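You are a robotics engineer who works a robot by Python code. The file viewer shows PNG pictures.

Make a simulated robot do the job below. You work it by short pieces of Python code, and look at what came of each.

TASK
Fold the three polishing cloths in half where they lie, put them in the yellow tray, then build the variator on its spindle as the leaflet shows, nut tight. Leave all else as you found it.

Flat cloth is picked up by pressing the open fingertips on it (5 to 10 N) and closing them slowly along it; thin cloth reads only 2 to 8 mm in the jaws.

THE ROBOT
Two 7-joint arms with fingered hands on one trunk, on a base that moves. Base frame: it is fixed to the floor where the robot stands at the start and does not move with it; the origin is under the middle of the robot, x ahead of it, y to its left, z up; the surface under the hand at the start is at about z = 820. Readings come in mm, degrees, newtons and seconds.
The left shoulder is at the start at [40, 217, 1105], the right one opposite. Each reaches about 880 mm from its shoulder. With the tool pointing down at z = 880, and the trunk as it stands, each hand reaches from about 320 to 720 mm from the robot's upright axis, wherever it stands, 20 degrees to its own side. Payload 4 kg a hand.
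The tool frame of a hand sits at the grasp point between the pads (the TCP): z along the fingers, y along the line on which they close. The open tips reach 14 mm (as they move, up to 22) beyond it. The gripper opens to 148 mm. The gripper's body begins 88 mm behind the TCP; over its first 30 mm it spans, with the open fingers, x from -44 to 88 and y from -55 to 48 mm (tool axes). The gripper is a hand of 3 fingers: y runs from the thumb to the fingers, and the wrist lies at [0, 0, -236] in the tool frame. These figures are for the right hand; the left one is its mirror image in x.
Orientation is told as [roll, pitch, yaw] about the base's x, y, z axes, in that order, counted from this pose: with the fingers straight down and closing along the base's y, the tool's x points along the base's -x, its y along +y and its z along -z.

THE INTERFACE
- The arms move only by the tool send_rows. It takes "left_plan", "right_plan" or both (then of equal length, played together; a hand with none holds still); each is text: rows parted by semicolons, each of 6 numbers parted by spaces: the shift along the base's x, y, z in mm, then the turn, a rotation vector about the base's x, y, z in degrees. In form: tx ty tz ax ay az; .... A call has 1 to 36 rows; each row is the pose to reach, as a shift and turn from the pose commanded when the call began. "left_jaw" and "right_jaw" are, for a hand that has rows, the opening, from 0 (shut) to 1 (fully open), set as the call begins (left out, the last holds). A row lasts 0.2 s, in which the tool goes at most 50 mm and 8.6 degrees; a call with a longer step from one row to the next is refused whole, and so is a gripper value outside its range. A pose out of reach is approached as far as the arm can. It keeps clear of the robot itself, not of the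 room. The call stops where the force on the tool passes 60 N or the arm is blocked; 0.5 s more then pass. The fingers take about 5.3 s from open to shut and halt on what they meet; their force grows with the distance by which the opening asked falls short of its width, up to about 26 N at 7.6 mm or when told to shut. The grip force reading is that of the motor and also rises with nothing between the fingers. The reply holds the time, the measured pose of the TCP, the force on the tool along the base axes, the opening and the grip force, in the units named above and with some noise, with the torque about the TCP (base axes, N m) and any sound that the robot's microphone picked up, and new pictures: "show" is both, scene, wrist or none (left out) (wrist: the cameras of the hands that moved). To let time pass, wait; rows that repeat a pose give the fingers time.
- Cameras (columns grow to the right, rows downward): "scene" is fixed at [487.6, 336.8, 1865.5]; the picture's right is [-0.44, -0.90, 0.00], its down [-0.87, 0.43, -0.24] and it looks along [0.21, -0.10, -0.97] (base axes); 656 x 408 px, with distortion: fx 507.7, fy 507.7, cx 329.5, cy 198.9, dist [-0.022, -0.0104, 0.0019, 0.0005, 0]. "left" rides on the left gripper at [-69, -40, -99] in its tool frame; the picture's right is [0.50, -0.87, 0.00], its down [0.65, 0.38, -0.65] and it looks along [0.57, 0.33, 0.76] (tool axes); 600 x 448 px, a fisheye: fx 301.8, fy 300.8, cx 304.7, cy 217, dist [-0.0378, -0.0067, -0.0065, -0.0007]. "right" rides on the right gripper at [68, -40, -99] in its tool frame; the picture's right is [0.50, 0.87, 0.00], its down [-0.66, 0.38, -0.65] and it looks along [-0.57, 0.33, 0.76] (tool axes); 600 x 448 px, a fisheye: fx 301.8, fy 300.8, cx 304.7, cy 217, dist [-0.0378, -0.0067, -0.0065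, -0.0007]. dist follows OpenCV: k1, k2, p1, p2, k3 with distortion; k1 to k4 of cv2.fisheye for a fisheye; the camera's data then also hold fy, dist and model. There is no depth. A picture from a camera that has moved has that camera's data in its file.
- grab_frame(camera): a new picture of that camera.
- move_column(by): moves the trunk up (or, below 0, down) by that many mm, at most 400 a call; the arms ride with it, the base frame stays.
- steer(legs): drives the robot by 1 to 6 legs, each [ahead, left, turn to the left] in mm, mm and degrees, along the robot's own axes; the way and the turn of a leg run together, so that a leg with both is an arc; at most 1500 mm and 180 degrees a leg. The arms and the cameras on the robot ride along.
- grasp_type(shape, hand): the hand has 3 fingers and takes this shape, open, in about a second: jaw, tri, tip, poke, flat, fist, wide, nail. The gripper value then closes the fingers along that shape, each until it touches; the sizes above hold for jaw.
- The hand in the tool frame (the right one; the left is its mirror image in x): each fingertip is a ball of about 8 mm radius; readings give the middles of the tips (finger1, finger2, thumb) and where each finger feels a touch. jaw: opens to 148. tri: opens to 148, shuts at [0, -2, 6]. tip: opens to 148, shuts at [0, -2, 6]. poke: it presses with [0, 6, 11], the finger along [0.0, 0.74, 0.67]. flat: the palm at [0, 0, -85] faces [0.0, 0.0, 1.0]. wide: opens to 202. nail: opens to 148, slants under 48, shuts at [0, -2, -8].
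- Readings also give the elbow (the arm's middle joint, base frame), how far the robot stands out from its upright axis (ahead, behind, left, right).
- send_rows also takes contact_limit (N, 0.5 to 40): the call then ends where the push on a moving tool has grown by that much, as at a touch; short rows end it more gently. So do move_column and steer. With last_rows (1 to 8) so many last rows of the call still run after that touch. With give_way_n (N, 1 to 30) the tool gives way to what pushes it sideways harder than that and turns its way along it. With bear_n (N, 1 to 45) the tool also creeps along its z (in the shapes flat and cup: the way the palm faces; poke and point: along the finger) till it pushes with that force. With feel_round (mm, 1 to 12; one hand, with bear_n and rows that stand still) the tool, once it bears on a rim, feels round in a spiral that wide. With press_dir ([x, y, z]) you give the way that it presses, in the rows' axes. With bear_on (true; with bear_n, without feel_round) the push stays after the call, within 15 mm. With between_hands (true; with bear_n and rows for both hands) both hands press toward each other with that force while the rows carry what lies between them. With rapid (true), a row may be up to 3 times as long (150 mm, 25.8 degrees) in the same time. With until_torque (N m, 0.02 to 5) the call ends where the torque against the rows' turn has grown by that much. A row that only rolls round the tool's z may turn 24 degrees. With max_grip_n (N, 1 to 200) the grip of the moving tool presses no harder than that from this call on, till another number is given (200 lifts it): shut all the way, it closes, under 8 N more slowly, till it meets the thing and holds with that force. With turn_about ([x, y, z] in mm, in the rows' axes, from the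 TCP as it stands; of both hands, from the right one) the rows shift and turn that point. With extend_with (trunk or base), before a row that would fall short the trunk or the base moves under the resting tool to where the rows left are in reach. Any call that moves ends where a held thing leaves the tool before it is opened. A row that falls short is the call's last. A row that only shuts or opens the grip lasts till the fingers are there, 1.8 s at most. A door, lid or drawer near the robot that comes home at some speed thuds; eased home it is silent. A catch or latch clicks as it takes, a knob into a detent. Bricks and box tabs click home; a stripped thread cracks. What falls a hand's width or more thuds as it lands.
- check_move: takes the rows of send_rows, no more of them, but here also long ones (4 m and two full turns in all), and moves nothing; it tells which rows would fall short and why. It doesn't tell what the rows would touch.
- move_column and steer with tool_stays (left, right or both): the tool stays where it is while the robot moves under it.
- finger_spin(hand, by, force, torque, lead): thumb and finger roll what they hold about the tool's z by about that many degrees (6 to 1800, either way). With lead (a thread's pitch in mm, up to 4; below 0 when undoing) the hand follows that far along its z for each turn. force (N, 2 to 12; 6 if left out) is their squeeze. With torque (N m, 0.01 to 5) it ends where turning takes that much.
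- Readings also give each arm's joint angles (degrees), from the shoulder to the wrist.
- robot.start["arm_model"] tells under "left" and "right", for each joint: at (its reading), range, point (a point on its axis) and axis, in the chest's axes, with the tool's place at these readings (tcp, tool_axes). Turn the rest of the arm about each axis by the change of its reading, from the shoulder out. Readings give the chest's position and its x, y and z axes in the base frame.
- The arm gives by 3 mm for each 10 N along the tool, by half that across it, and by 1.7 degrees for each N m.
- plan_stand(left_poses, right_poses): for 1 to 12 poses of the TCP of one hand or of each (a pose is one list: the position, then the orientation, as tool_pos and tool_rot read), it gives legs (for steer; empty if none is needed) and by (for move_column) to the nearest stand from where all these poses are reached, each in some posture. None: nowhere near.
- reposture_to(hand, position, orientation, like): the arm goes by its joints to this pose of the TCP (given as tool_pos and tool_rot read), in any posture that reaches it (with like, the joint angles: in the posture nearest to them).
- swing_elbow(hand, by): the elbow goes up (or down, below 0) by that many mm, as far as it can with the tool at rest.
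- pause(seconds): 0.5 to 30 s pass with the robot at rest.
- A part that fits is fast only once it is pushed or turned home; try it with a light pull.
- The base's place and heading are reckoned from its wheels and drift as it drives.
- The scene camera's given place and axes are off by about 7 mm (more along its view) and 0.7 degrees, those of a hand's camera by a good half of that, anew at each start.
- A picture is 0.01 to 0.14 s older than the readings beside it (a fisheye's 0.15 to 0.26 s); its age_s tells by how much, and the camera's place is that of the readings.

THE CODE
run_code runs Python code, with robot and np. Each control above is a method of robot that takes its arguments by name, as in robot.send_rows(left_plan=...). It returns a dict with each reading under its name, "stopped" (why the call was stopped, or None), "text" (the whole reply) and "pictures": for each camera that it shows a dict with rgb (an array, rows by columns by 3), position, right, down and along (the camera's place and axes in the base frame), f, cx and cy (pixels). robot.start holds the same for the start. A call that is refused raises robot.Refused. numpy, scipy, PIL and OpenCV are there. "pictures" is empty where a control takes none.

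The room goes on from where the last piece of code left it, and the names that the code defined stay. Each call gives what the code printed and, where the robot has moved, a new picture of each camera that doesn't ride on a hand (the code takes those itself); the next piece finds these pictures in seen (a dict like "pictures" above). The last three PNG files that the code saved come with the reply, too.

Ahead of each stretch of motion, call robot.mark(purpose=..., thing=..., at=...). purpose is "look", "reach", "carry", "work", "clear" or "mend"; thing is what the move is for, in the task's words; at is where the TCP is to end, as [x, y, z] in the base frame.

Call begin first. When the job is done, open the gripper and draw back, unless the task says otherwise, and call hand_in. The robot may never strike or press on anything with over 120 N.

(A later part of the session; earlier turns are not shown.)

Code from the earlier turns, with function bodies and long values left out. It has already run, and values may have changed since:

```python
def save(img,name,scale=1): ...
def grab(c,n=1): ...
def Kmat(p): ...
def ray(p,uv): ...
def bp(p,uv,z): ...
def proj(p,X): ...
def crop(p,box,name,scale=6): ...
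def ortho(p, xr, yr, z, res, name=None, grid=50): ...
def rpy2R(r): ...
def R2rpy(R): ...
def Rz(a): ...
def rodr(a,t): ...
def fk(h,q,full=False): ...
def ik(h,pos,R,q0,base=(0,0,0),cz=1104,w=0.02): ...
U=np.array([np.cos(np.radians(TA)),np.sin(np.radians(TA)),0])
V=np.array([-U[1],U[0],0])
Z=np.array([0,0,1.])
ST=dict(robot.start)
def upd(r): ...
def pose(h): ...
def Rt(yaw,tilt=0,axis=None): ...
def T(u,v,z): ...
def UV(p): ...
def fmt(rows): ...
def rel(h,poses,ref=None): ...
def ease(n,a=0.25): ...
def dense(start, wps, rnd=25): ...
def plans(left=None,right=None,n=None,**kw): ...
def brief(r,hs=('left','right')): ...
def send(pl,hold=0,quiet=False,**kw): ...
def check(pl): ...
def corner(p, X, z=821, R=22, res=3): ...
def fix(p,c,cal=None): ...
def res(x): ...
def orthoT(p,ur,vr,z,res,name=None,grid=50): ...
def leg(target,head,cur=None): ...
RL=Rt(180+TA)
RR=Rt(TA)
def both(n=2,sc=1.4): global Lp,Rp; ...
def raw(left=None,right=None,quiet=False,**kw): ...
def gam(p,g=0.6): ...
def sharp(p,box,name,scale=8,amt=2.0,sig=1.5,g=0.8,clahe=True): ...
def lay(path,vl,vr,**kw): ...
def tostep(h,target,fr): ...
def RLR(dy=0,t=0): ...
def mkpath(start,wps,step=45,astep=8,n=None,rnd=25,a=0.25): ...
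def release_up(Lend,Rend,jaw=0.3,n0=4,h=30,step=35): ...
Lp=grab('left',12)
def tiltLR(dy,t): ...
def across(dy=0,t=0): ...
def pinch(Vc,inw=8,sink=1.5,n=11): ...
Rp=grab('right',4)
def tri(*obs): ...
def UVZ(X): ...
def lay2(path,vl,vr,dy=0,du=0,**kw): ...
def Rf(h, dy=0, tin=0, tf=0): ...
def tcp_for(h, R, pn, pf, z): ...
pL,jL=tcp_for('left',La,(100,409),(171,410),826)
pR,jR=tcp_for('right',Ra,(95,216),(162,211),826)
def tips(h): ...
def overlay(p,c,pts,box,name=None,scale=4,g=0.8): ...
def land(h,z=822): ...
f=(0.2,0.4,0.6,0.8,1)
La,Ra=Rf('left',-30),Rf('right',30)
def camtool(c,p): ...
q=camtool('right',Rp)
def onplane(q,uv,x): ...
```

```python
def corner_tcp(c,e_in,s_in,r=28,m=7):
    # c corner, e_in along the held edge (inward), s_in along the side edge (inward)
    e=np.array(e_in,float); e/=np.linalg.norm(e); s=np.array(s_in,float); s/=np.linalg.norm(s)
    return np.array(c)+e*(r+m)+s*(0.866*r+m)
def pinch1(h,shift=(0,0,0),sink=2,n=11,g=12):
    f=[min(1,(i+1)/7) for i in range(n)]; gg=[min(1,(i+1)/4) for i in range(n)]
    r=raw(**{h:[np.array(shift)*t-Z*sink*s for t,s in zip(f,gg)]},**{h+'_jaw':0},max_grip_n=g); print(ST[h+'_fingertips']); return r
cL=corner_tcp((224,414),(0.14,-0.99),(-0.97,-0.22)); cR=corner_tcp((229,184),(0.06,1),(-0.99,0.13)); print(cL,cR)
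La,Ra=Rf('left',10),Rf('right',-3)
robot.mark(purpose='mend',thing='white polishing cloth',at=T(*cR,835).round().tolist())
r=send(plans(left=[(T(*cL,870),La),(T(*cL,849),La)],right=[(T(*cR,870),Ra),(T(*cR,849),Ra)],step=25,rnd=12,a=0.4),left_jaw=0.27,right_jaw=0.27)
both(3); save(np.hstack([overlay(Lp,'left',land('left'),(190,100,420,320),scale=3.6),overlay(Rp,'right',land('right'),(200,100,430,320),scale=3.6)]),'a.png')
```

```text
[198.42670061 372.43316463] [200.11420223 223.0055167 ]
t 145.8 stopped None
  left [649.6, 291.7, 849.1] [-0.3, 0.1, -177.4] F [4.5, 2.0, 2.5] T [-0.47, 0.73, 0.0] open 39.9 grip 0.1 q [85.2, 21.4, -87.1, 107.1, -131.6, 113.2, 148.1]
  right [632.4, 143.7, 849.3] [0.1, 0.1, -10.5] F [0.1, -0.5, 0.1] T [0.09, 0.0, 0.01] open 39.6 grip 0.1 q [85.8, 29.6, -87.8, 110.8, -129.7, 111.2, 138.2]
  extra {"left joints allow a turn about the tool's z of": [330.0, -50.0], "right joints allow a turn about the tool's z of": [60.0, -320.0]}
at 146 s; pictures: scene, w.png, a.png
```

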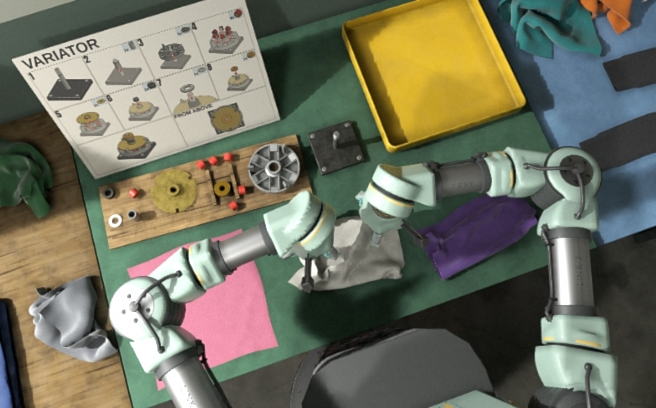

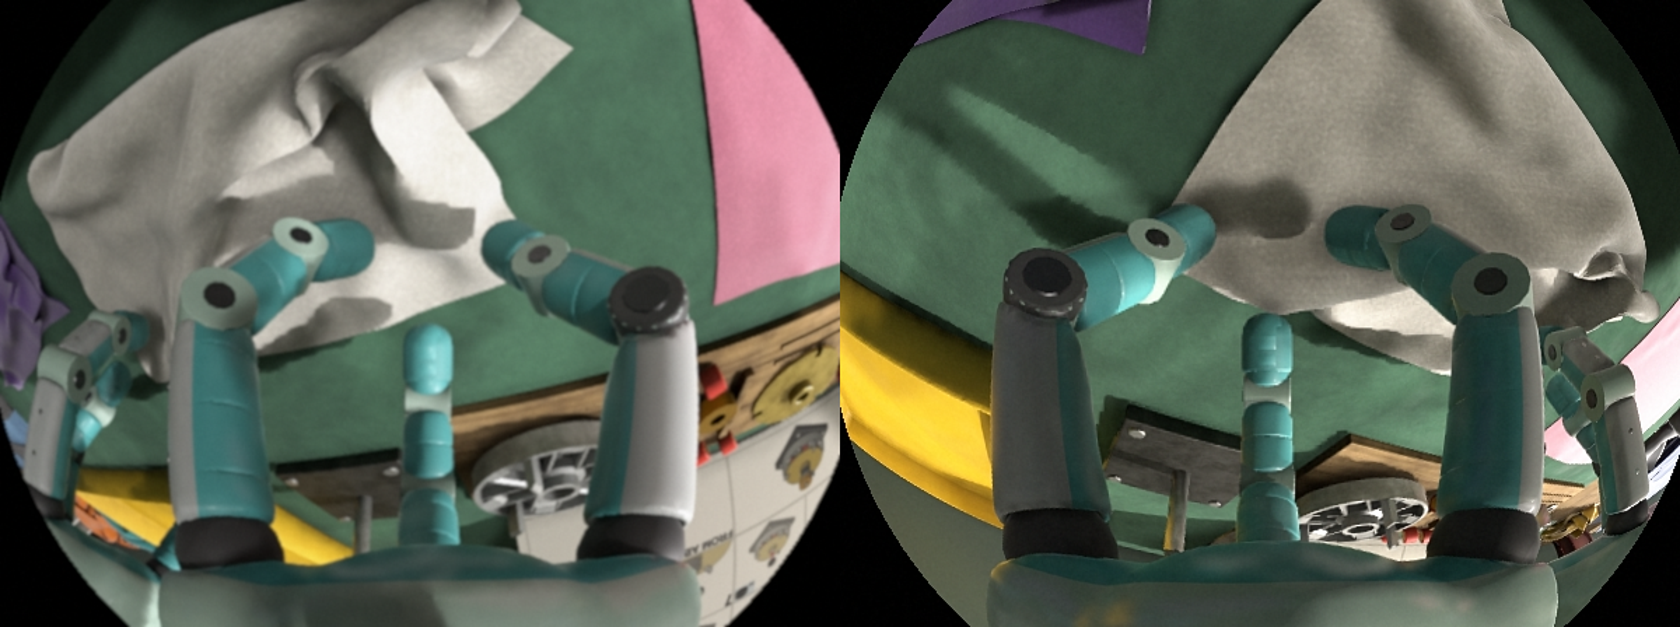

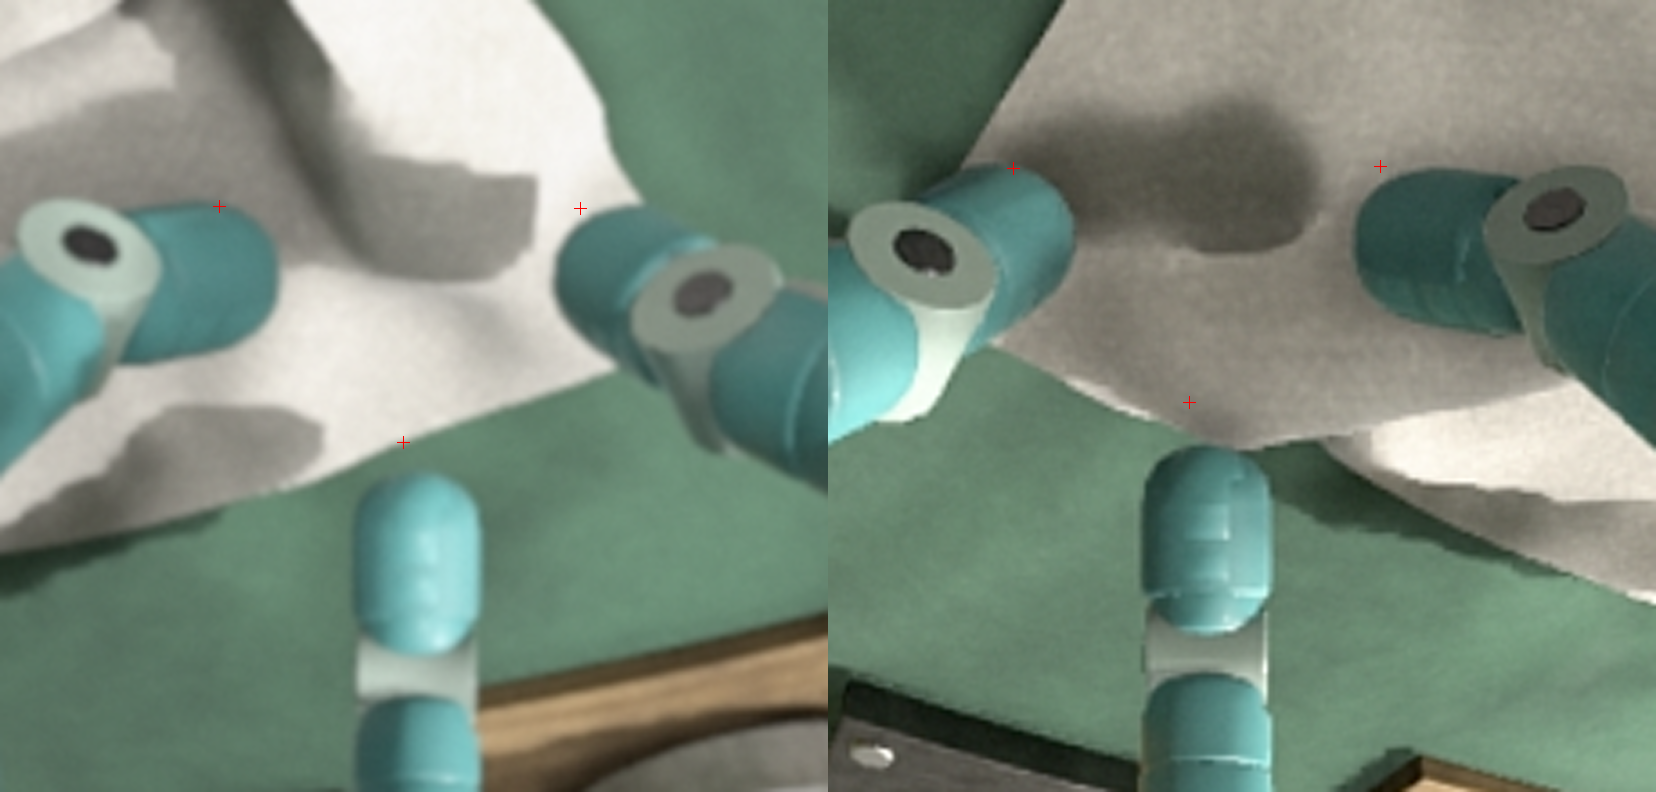

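```python
r=raw(left=tostep('left',T(cL[0]-7,cL[1]+1,830.8),(0.45,0.8,1)),right=tostep('right',T(cR[0]-1,cR[1],831.2),(0.45,0.8,1)))
pinch1('left'); pinch1('right')
both(3)
```

```text
t 147.0 stopped None
  left [644.1, 293.9, 835.1] [0.0, 0.4, -177.5] F [7.2, 1.4, 13.9] T [-0.44, 0.87, -0.04] open 40.6 grip 0.0 q [83.5, 21.9, -87.6, 108.3, -133.0, 112.2, 149.3]
  right [631.8, 143.8, 835.6] [0.1, -0.3, -10.5] F [-0.4, 0.1, 10.0] T [0.0, -0.13, -0.05] open 40.6 grip 0.1 q [85.3, 29.6, -89.8, 110.7, -129.8, 108.5, 139.6]
  extra {"left joints allow a turn about the tool's z of": [330.0, -40.0], "right joints allow a turn about the tool's z of": [60.0, -320.0]}
t 149.9 stopped None
  left [643.2, 296.6, 832.5] [-0.5, 0.3, -177.2] F [5.0, 7.9, 12.6] T [-0.29, 0.75, -0.03] open 21.3 grip 11.6 q [83.3, 21.9, -87.9, 108.3, -133.2, 112.4, 149.5]
  extra {'left_mean force': [5.27, 7.09, 12.21], 'right_mean force': [-0.08, -1.19, 10.24], "left joints allow a turn about the tool's z of": [330.0, -40.0]}
[[-5.1, 2.3, 1.5], [10.1, 5.7, 2.0], [-0.1, -13.0, 2.7]]
t 152.2 stopped None
  right [631.3, 143.1, 832.6] [0.0, -0.1, -10.6] F [-1.1, -3.6, 7.4] T [0.01, -0.02, 0.01] open 16.0 grip 12.2 q [85.0, 29.6, -90.0, 110.5, -129.9, 108.4, 139.5]
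  extra {'left_mean force': [4.15, 7.82, 13.61], 'right_mean force': [-0.74, -3.61, 6.39], "right joints allow a turn about the tool's z of": [60.0, -320.0]}
[[5.8, 1.9, 0.4], [-8.7, 4.4, 2.6], [0.1, -9.1, 2.4]]
at 152 s; pictures: scene, w.png
```

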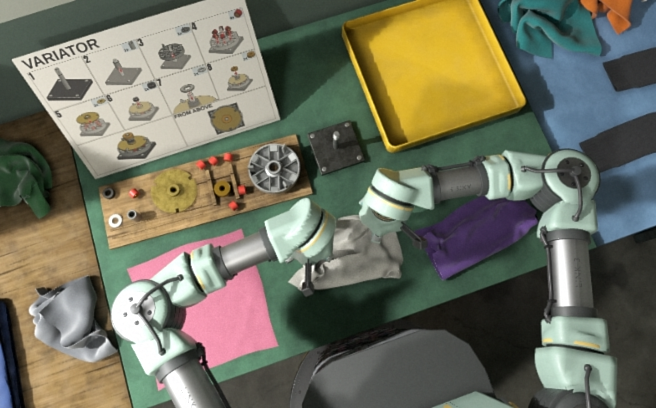

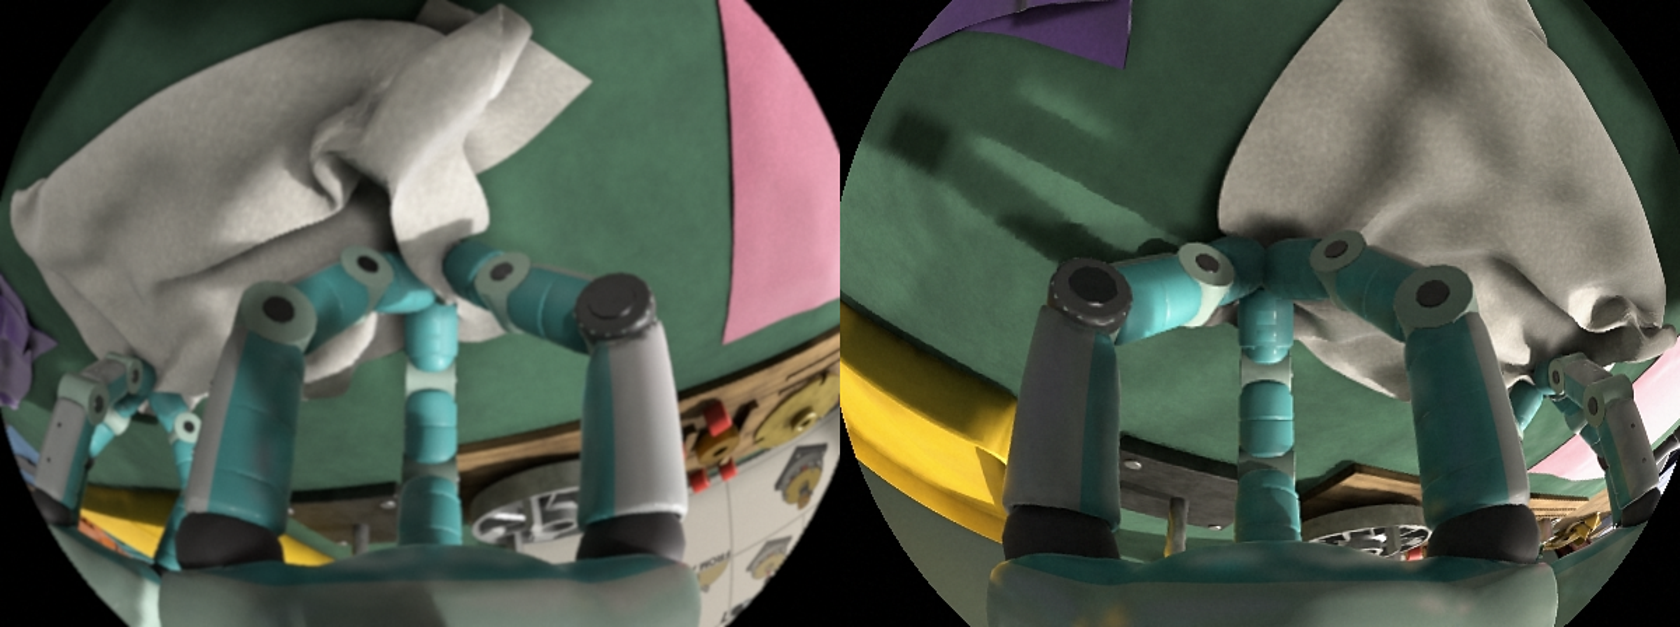

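```python
zs=(3,8,15,24,36)
r=raw(left=[Z*z for z in zs],right=[Z*z for z in zs]); print(ST['left_fingertips'],ST['right_fingertips'])
both(3)
```

```text
t 153.8 stopped None
  left [642.7, 294.1, 864.4] [-0.1, 0.1, -177.3] F [4.7, 1.7, 2.4] T [-0.41, 0.76, -0.04] open 14.8 grip 12.1 q [86.6, 21.9, -86.0, 108.9, -130.4, 114.8, 148.8]
  right [631.3, 144.3, 865.2] [0.2, 0.1, -10.5] F [0.0, -0.4, -0.9] T [0.08, -0.01, -0.01] open 11.3 grip 12.2 q [88.5, 29.6, -88.3, 111.2, -127.1, 111.2, 138.6]
  extra {"left joints allow a turn about the tool's z of": [330.0, -50.0], "right joints allow a turn about the tool's z of": [60.0, -320.0]}
[[-5.3, 3.1, 2.7], [9.7, 4.4, 2.8], [-0.1, -13.1, 4.1]] [[5.2, 1.7, 1.9], [-9.1, 4.4, 3.9], [0.4, -8.1, 2.9]]
at 154 s; pictures: scene, w.png
```

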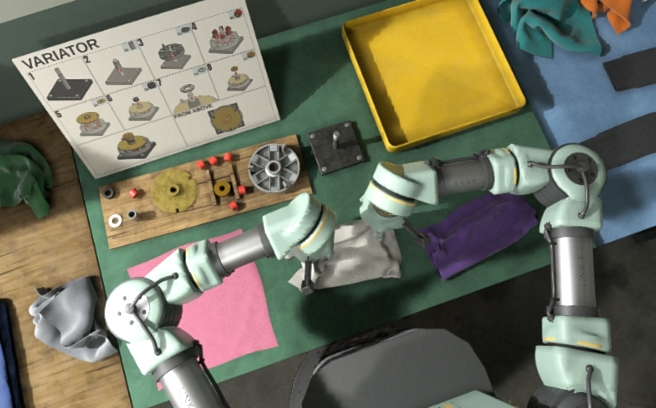

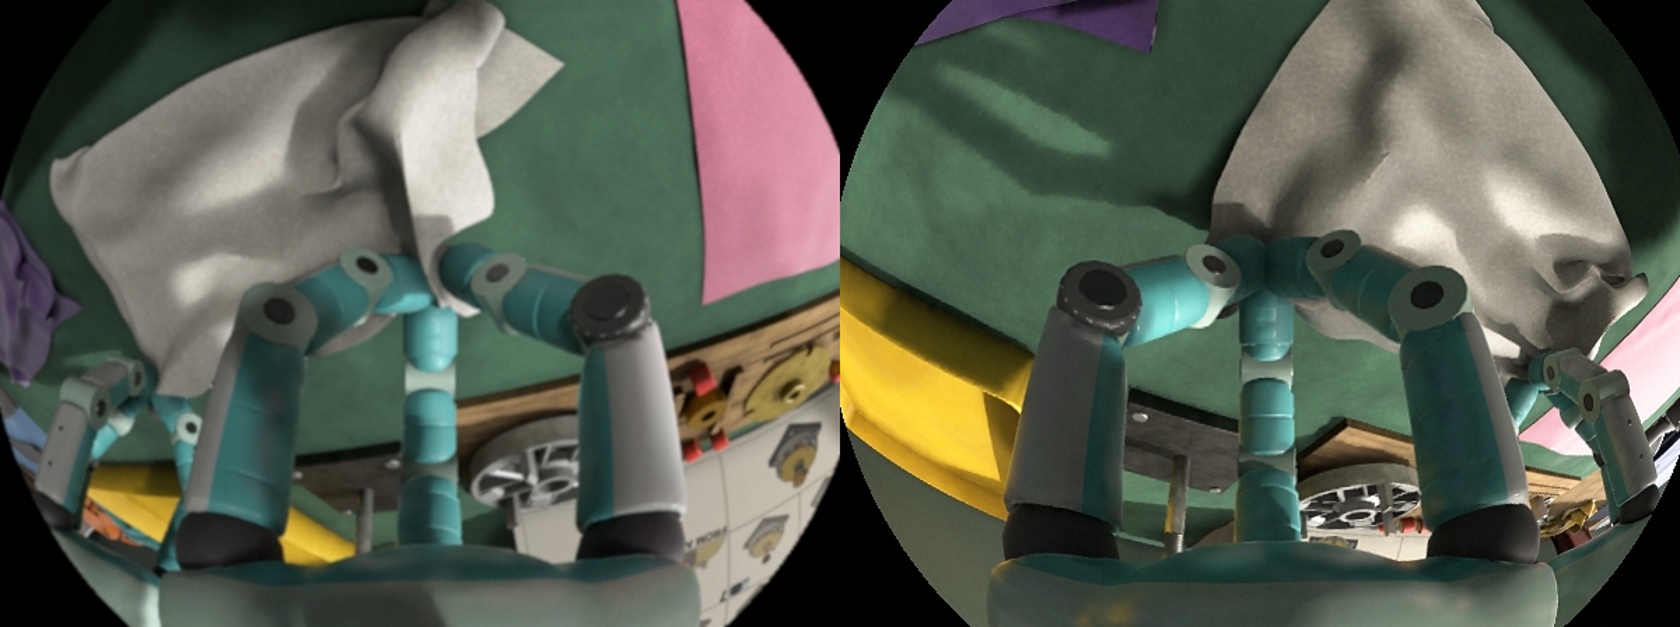

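```python
robot.mark(purpose='mend',thing='white polishing cloth',at=T(240,230,1085).round().tolist())
r=send(plans(left=[(T(170,388,980),None),(T(175,397,1075),RL),(T(240,397,1085),RL)],right=[(T(175,228,980),None),(T(175,231,1075),RR),(T(240,231,1085),RR)],step=28,a=0.3))
both(3); S=grab('scene',4); crop(gam(S,0.9),(230,100,450,300),'a.png',5)
```

```text
t 157.2 stopped None
  left [694.3, 311.5, 1085.7] [0.3, -0.1, 172.6] F [3.6, -0.1, 2.1] T [-0.61, 0.65, -0.01] open 13.9 grip 11.8 q [114.1, 20.4, -86.4, 86.1, -114.0, 128.7, 112.7]
  right [673.2, 147.0, 1085.4] [-0.1, -0.2, -7.0] F [-0.1, 2.5, -0.3] T [0.08, -0.09, 0.01] open 8.4 grip 11.6 q [115.2, 22.8, -88.1, 87.8, -113.0, 127.8, 112.0]
  extra {"left joints allow a turn about the tool's z of": [280.0, -80.0], "right joints allow a turn about the tool's z of": [80.0, -280.0]}
at 158 s; pictures: scene, w.png, a.png
```

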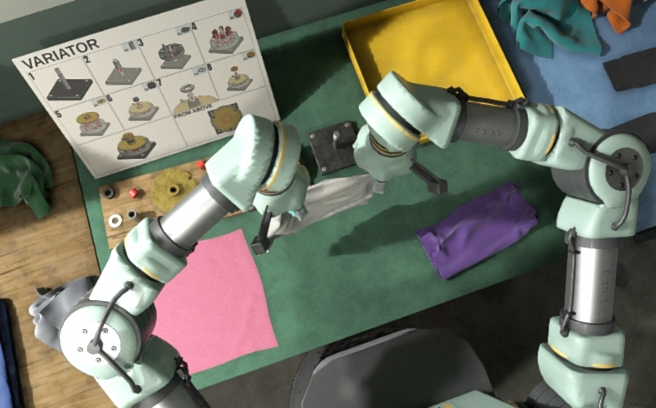

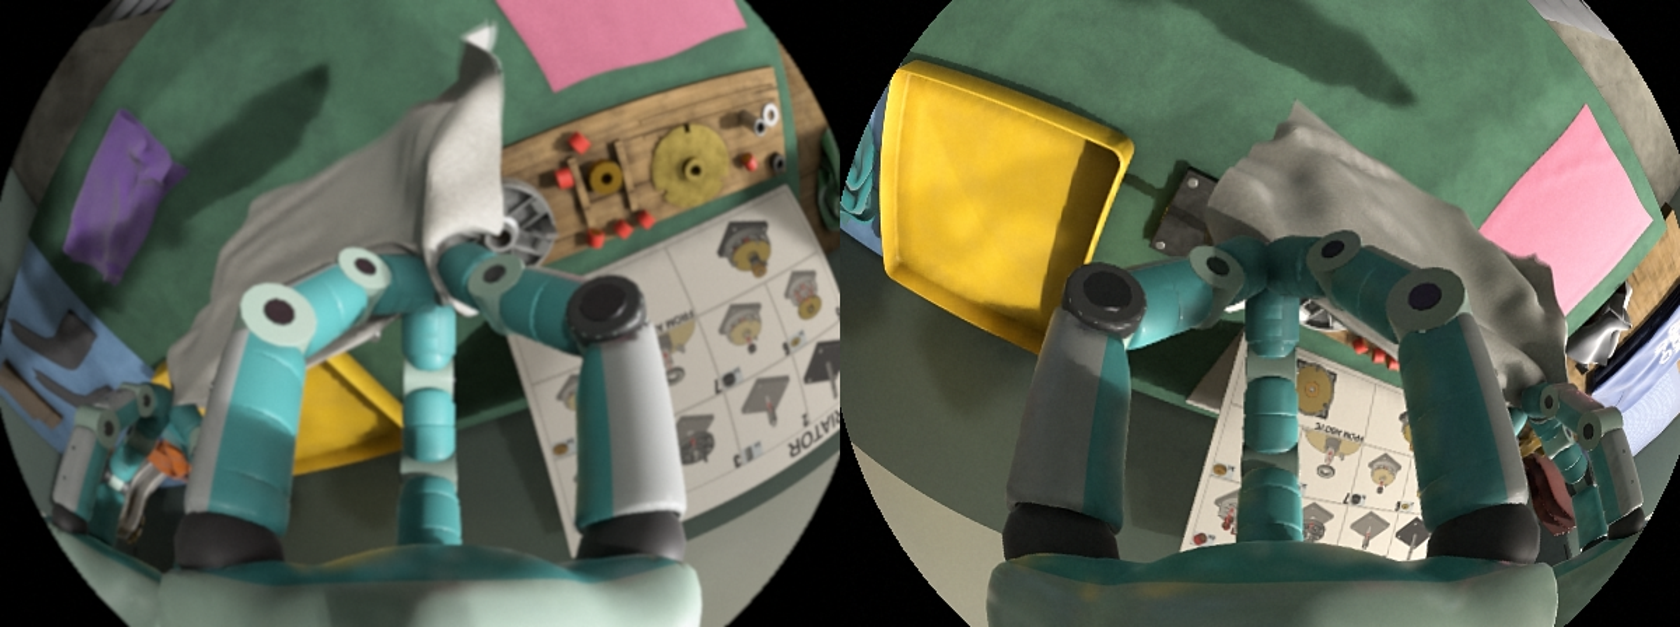

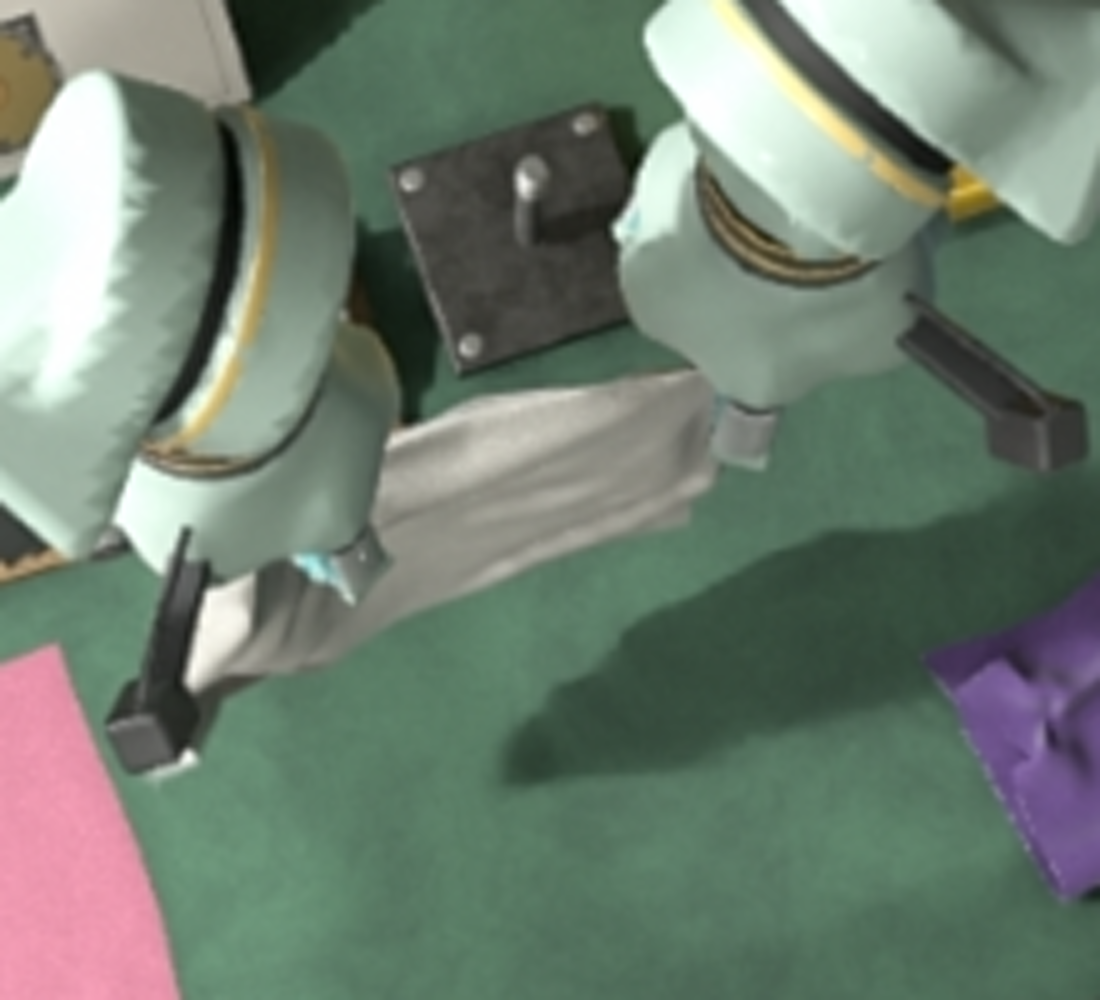

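```python
l,rr,sc=fix(Lp,'left'),fix(Rp,'right'),fix(S,'scene')
for o in [((l,(490/1.4,24/1.4)),(sc,(230+155/5,100+780/5))),((rr,(457/1.4,101/1.4)),(sc,(230+690/5,100+522/5))),((rr,(457/1.4,101/1.4)),(l,(252/1.4,202/1.4))),((l,(490/1.4,24/1.4)),(rr,((1465-840)/1.4,212/1.4)))]:
    X,e=tri(*o); print(UVZ(X),e)
sharp(Lp,(270,0,400,200),'a.png',5,amt=1.5)
```

```text
[194.8 472.4 898. ] [0.8214492159707145, 0.8214492159709001]
[221.7 244.2 898.7] [2.7549484202306025, 2.754948420230761]
[219.5 245.1 891.9] [0.593256320440768, 0.5932563204408593]
[216.5 480.1 806. ] [13.429031366285452, 13.42903136628556]
at 158 s; pictures: a.png
```

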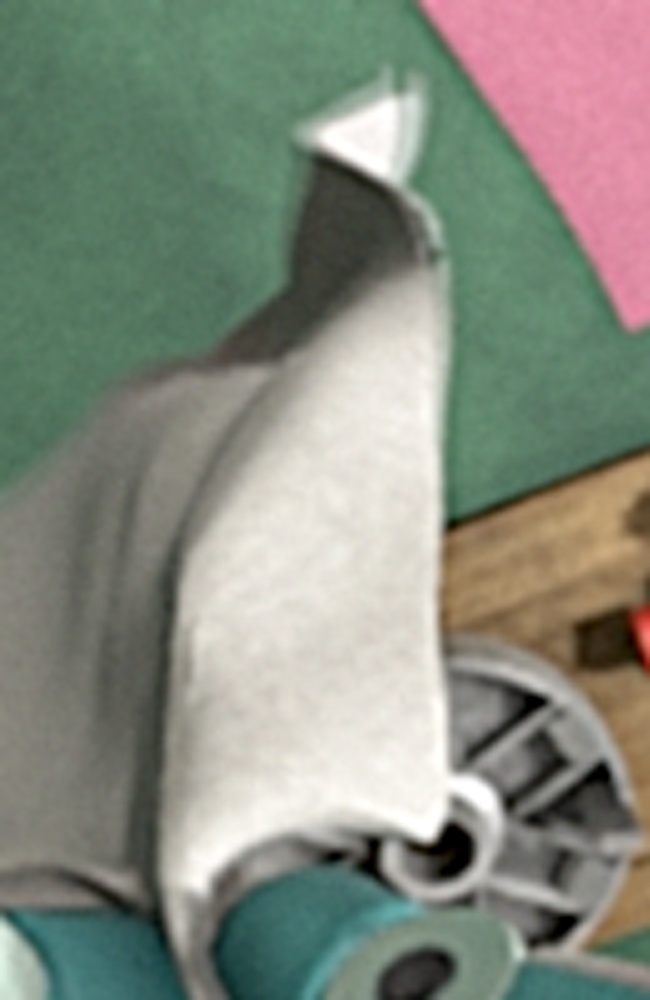

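```python
robot.mark(purpose='work',thing='white polishing cloth',at=T(95,222,935).round().tolist())
r=send(lay2([(288,1055,0),(272,1022,0),(195,1008,0),(95,938,0)],384,222,0,0,step=20,rnd=20))
both(3); _=orthoT(gam(fix(Rp,'right'),1),(20,300),(150,480),822,3,'a.png'); _=orthoT(gam(fix(Lp,'left'),1),(20,300),(150,480),822,3,'b.png')
```

```text
t 162.4 stopped None
  left [548.3, 316.8, 937.2] [-0.1, 0.1, 172.6] F [4.3, 1.6, 2.7] T [-0.58, 0.73, -0.02] open 13.9 grip 11.9 q [93.7, 23.0, -79.1, 128.3, -121.3, 120.8, 154.7]
  right [528.6, 155.6, 937.8] [-0.2, -0.1, -7.6] F [0.6, 0.7, 0.4] T [0.11, 0.05, 0.01] open 8.3 grip 12.4 q [95.0, 30.5, -80.2, 131.6, -119.2, 119.0, 152.1]
  extra {"left joints allow a turn about the tool's z of": [330.0, -40.0], "right joints allow a turn about the tool's z of": [50.0, -330.0]}
at 163 s; pictures: scene, w.png, a.png, b.png
```

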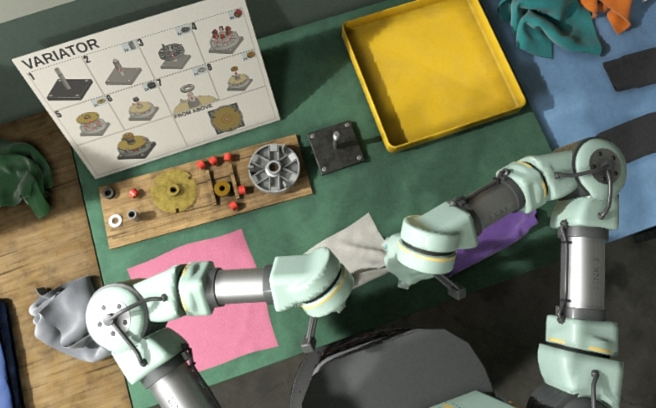

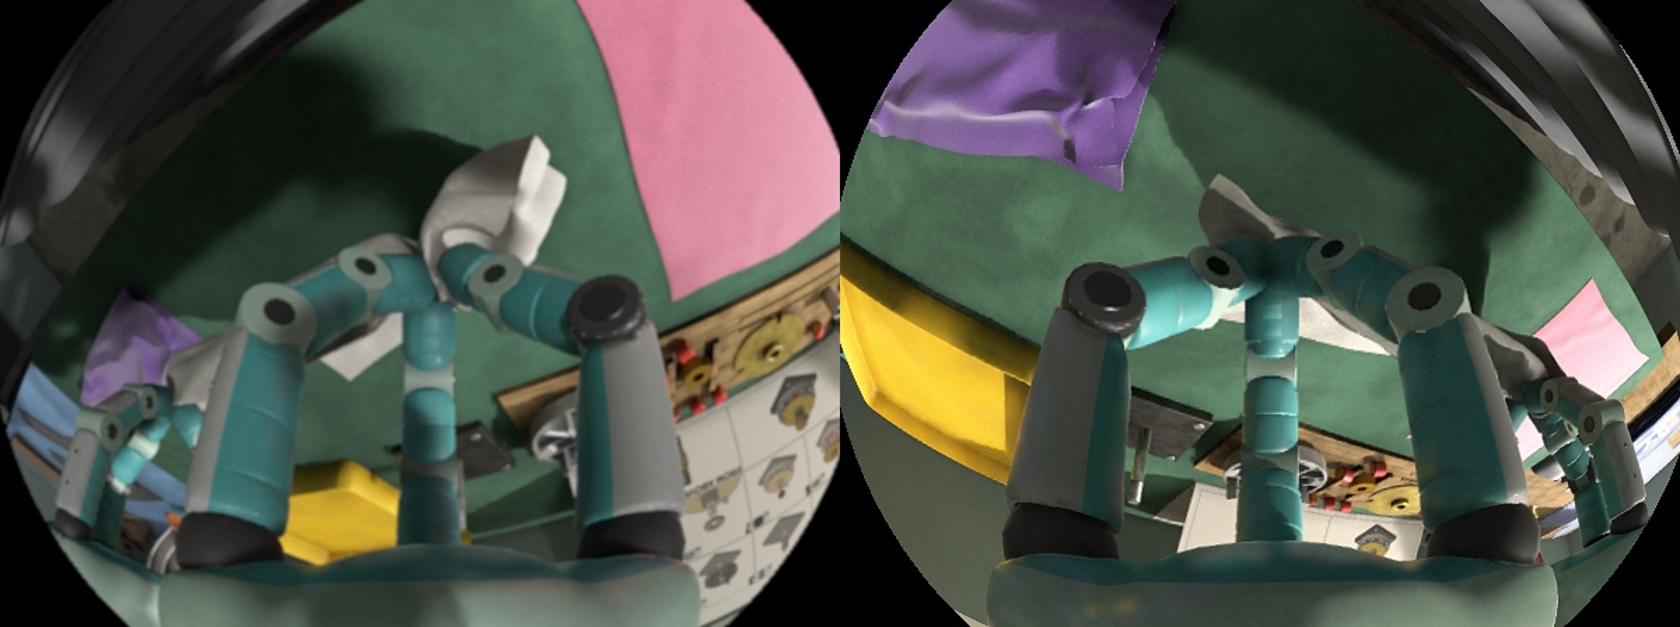

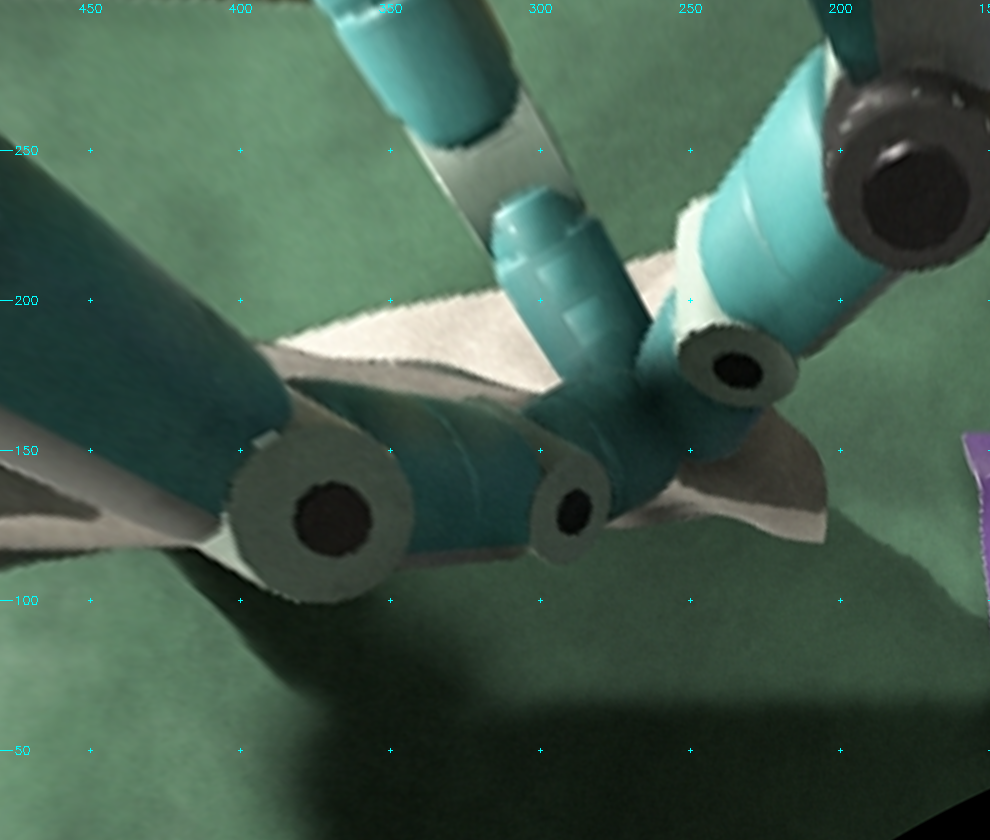

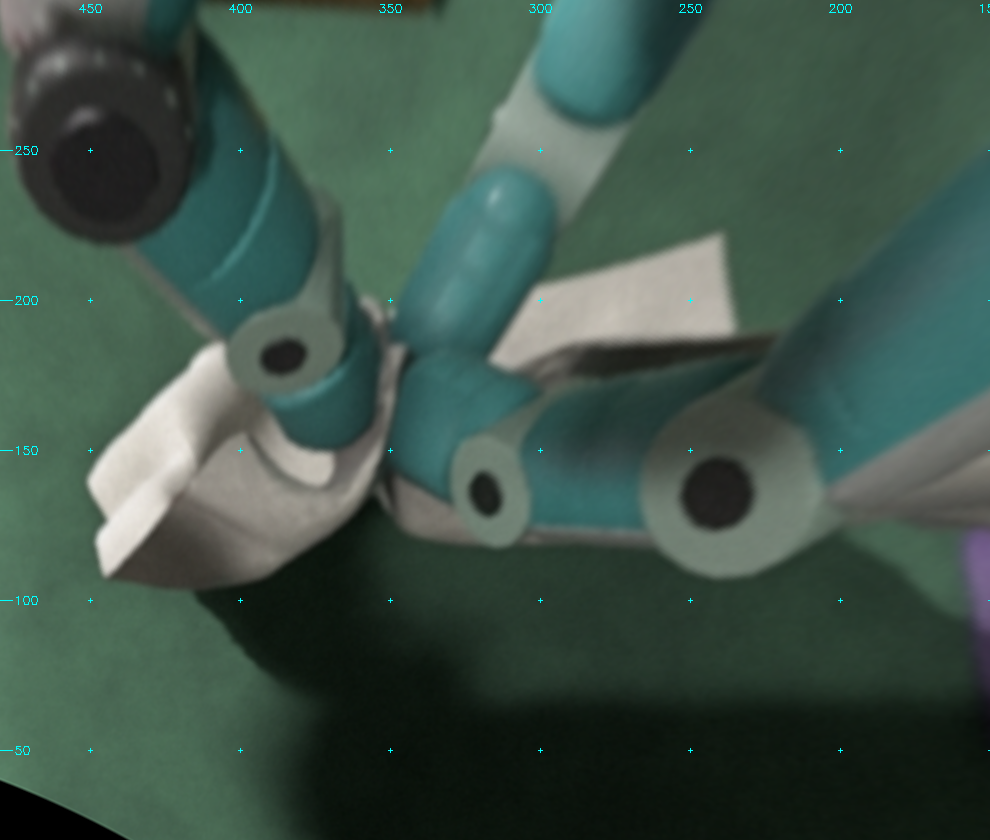

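```python
robot.mark(purpose='mend',thing='white polishing cloth',at=T(243,228,846).round().tolist())
pl=lay2([(75,1050,0),(70,1062,0),(95,1025,0),(215,890,0),(243,848,0)],392,230,0,0,step=24,rnd=15); check(pl)
r=send(pl)
both(3); _=orthoT(gam(fix(Rp,'right'),1),(0,300),(150,480),822,3,'a.png'); S=grab('scene',4); _=orthoT(gam(fix(S,'scene'),1),(0,300),(150,480),822,3,'b.png')
```

```text
every row is in reach
left fingertips at the last pose, as now bent (base frame): [[692.0, 304.0, 845.0], [706.0, 300.0, 845.0], [698.0, 318.0, 844.0]]
right fingertips at the last pose, as now bent (base frame): [[670.0, 148.0, 844.0], [684.0, 150.0, 843.0], [674.0, 138.0, 843.0]]
t 167.3 stopped None
  left [696.6, 306.3, 848.0] [-0.1, -0.2, 173.1] F [4.3, 1.4, 2.7] T [-0.51, 0.71, 0.0] open 13.9 grip 12.7 q [87.6, 22.7, -90.0, 98.0, -127.4, 108.8, 130.8]
  right [675.6, 145.8, 847.6] [0.0, 0.2, -7.2] F [0.0, 0.5, 0.7] T [0.07, -0.03, 0.01] open 8.3 grip 12.2 q [88.2, 26.3, -90.9, 100.0, -126.3, 107.5, 129.4]
  extra {"left joints allow a turn about the tool's z of": [310.0, -60.0], "right joints allow a turn about the tool's z of": [70.0, -310.0]}
at 167 s; pictures: scene, w.png, a.png, b.png
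```

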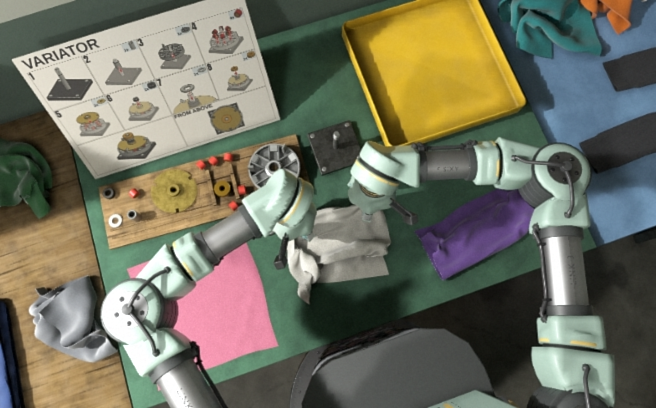

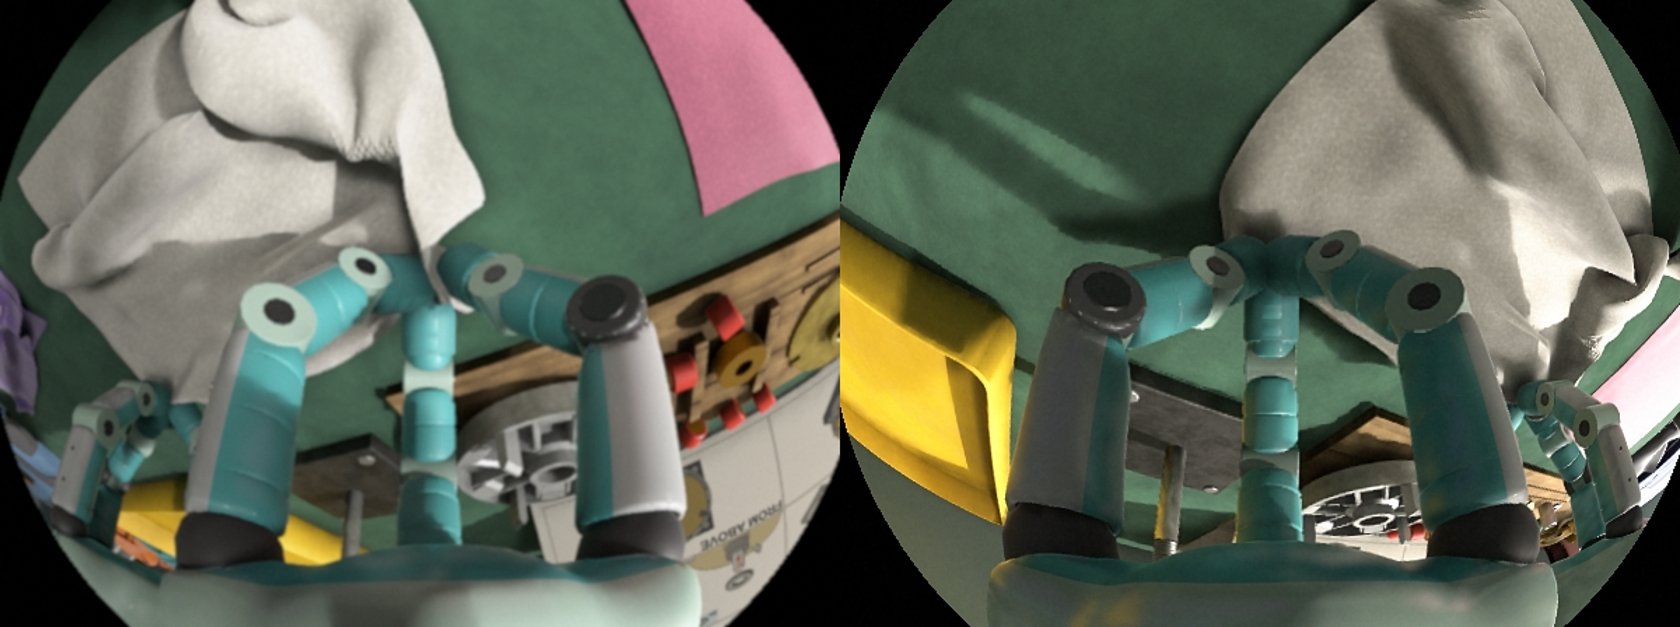

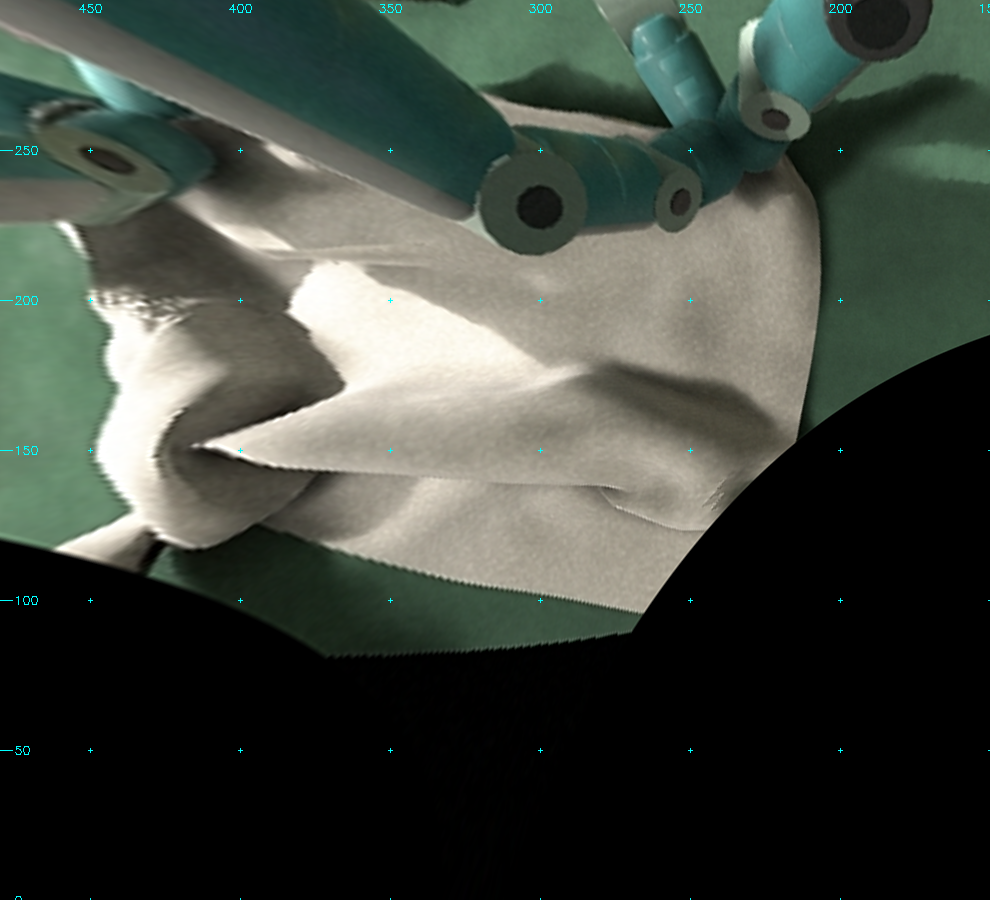

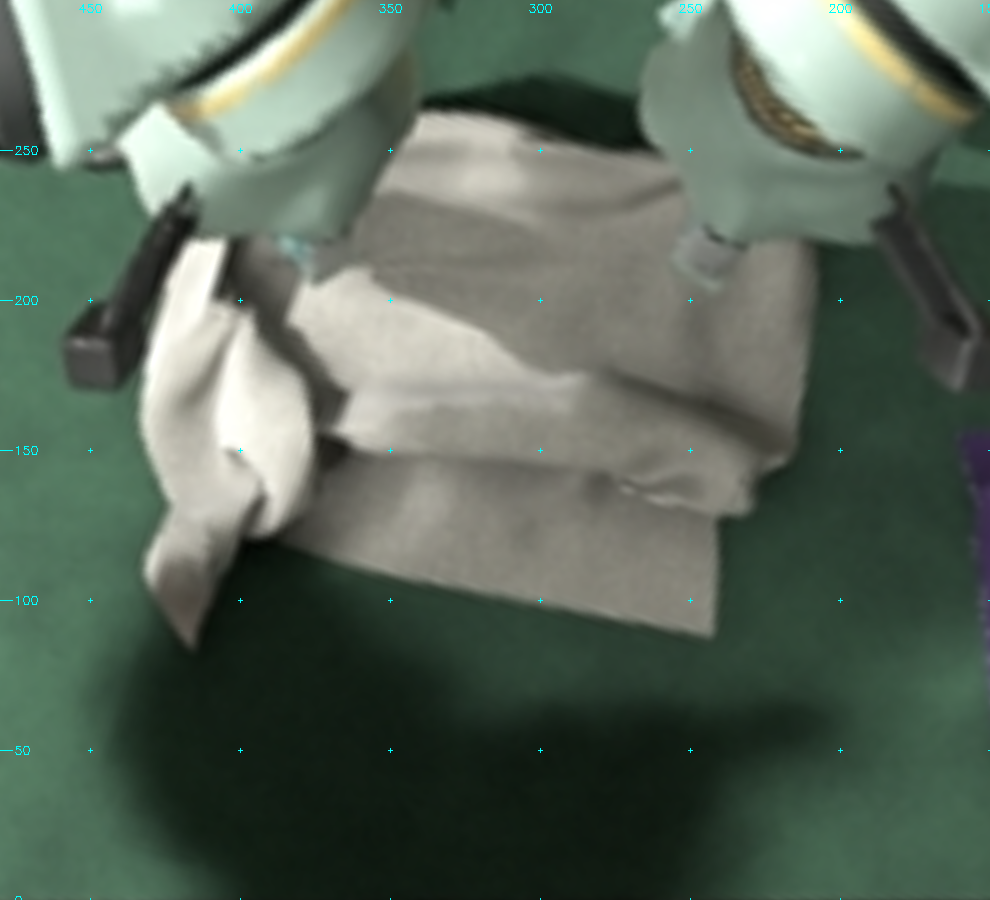

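```python
r=send(plans(left=[(T(256,394,841),RL),(T(256,394,832.5),RL)],right=[(T(256,230,841),RR),(T(256,230,832.5),RR)],n=5,rnd=4))
f=[min(1,(i+1)/7) for i in range(8)]
r=raw(left=[V*12*t for t in f],right=[-V*10*t for t in f],left_jaw=0.31,right_jaw=0.3)
r=send(plans(left=[(pose('left')[0]+Z*45,None),(T(140,425,930),RL)],right=[(pose('right')[0]+Z*45,None),(T(140,215,930),RR)],step=35,a=0.35),left_jaw=0.12,right_jaw=0.12)
both(4); _=orthoT(gam(fix(Lp,'left'),1),(0,300),(150,480),822,3,'a.png'); S=grab('scene',4); _=orthoT(gam(fix(Rp,'right'),1),(0,300),(150,480),822,3,'b.png')
```

```text
t 168.6 stopped None
  left [709.5, 305.9, 834.7] [0.1, 0.3, 172.6] F [4.7, 0.4, 4.8] T [-0.62, 0.77, -0.01] open 13.9 grip 12.6 q [86.3, 22.3, -90.5, 95.1, -128.0, 106.9, 128.8]
  right [688.1, 143.7, 835.1] [0.4, -0.1, -7.2] F [-0.4, 1.6, 5.1] T [0.11, -0.05, -0.01] open 8.3 grip 12.6 q [86.9, 25.7, -91.2, 96.8, -126.7, 105.8, 127.7]
  extra {"left joints allow a turn about the tool's z of": [310.0, -60.0], "right joints allow a turn about the tool's z of": [70.0, -310.0]}
t 170.8 stopped None
  left [711.6, 316.2, 835.6] [0.5, 0.4, 172.6] F [4.1, -2.2, 9.0] T [-0.62, 0.79, -0.04] open 46.8 grip 0.1 q [86.3, 24.1, -90.3, 95.9, -127.8, 106.5, 128.0]
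  right [687.6, 132.3, 834.9] [0.3, -0.1, -7.3] F [0.8, -1.1, 4.7] T [0.15, 0.04, 0.0] open 45.1 grip 0.1 q [86.9, 27.1, -91.4, 97.3, -126.7, 105.6, 126.9]
  extra {'right_touch': [None, [-26.5, 12.5, 15.1], [0.9, -32.9, 15.3]], "left joints allow a turn about the tool's z of": [310.0, -70.0], "right joints allow a turn about the tool's z of": [70.0, -310.0]}
t 172.9 stopped None
  left [598.4, 354.1, 927.0] [-0.6, 0.0, 172.6] F [4.6, 2.4, 1.7] T [-0.52, 0.76, -0.02] open 16.0 grip 0.1 q [94.5, 30.9, -83.2, 123.1, -122.0, 118.3, 142.7]
  right [571.6, 144.2, 927.5] [-0.2, -0.1, -7.3] F [0.5, -0.6, -0.4] T [0.14, 0.08, 0.01] open 17.6 grip 0.0 q [95.0, 31.9, -83.7, 123.6, -121.1, 117.1, 143.0]
  extra {"left joints allow a turn about the tool's z of": [320.0, -60.0], "right joints allow a turn about the tool's z of": [60.0, -320.0]}
at 173 s; pictures: scene, w.png, a.png, b.png
```

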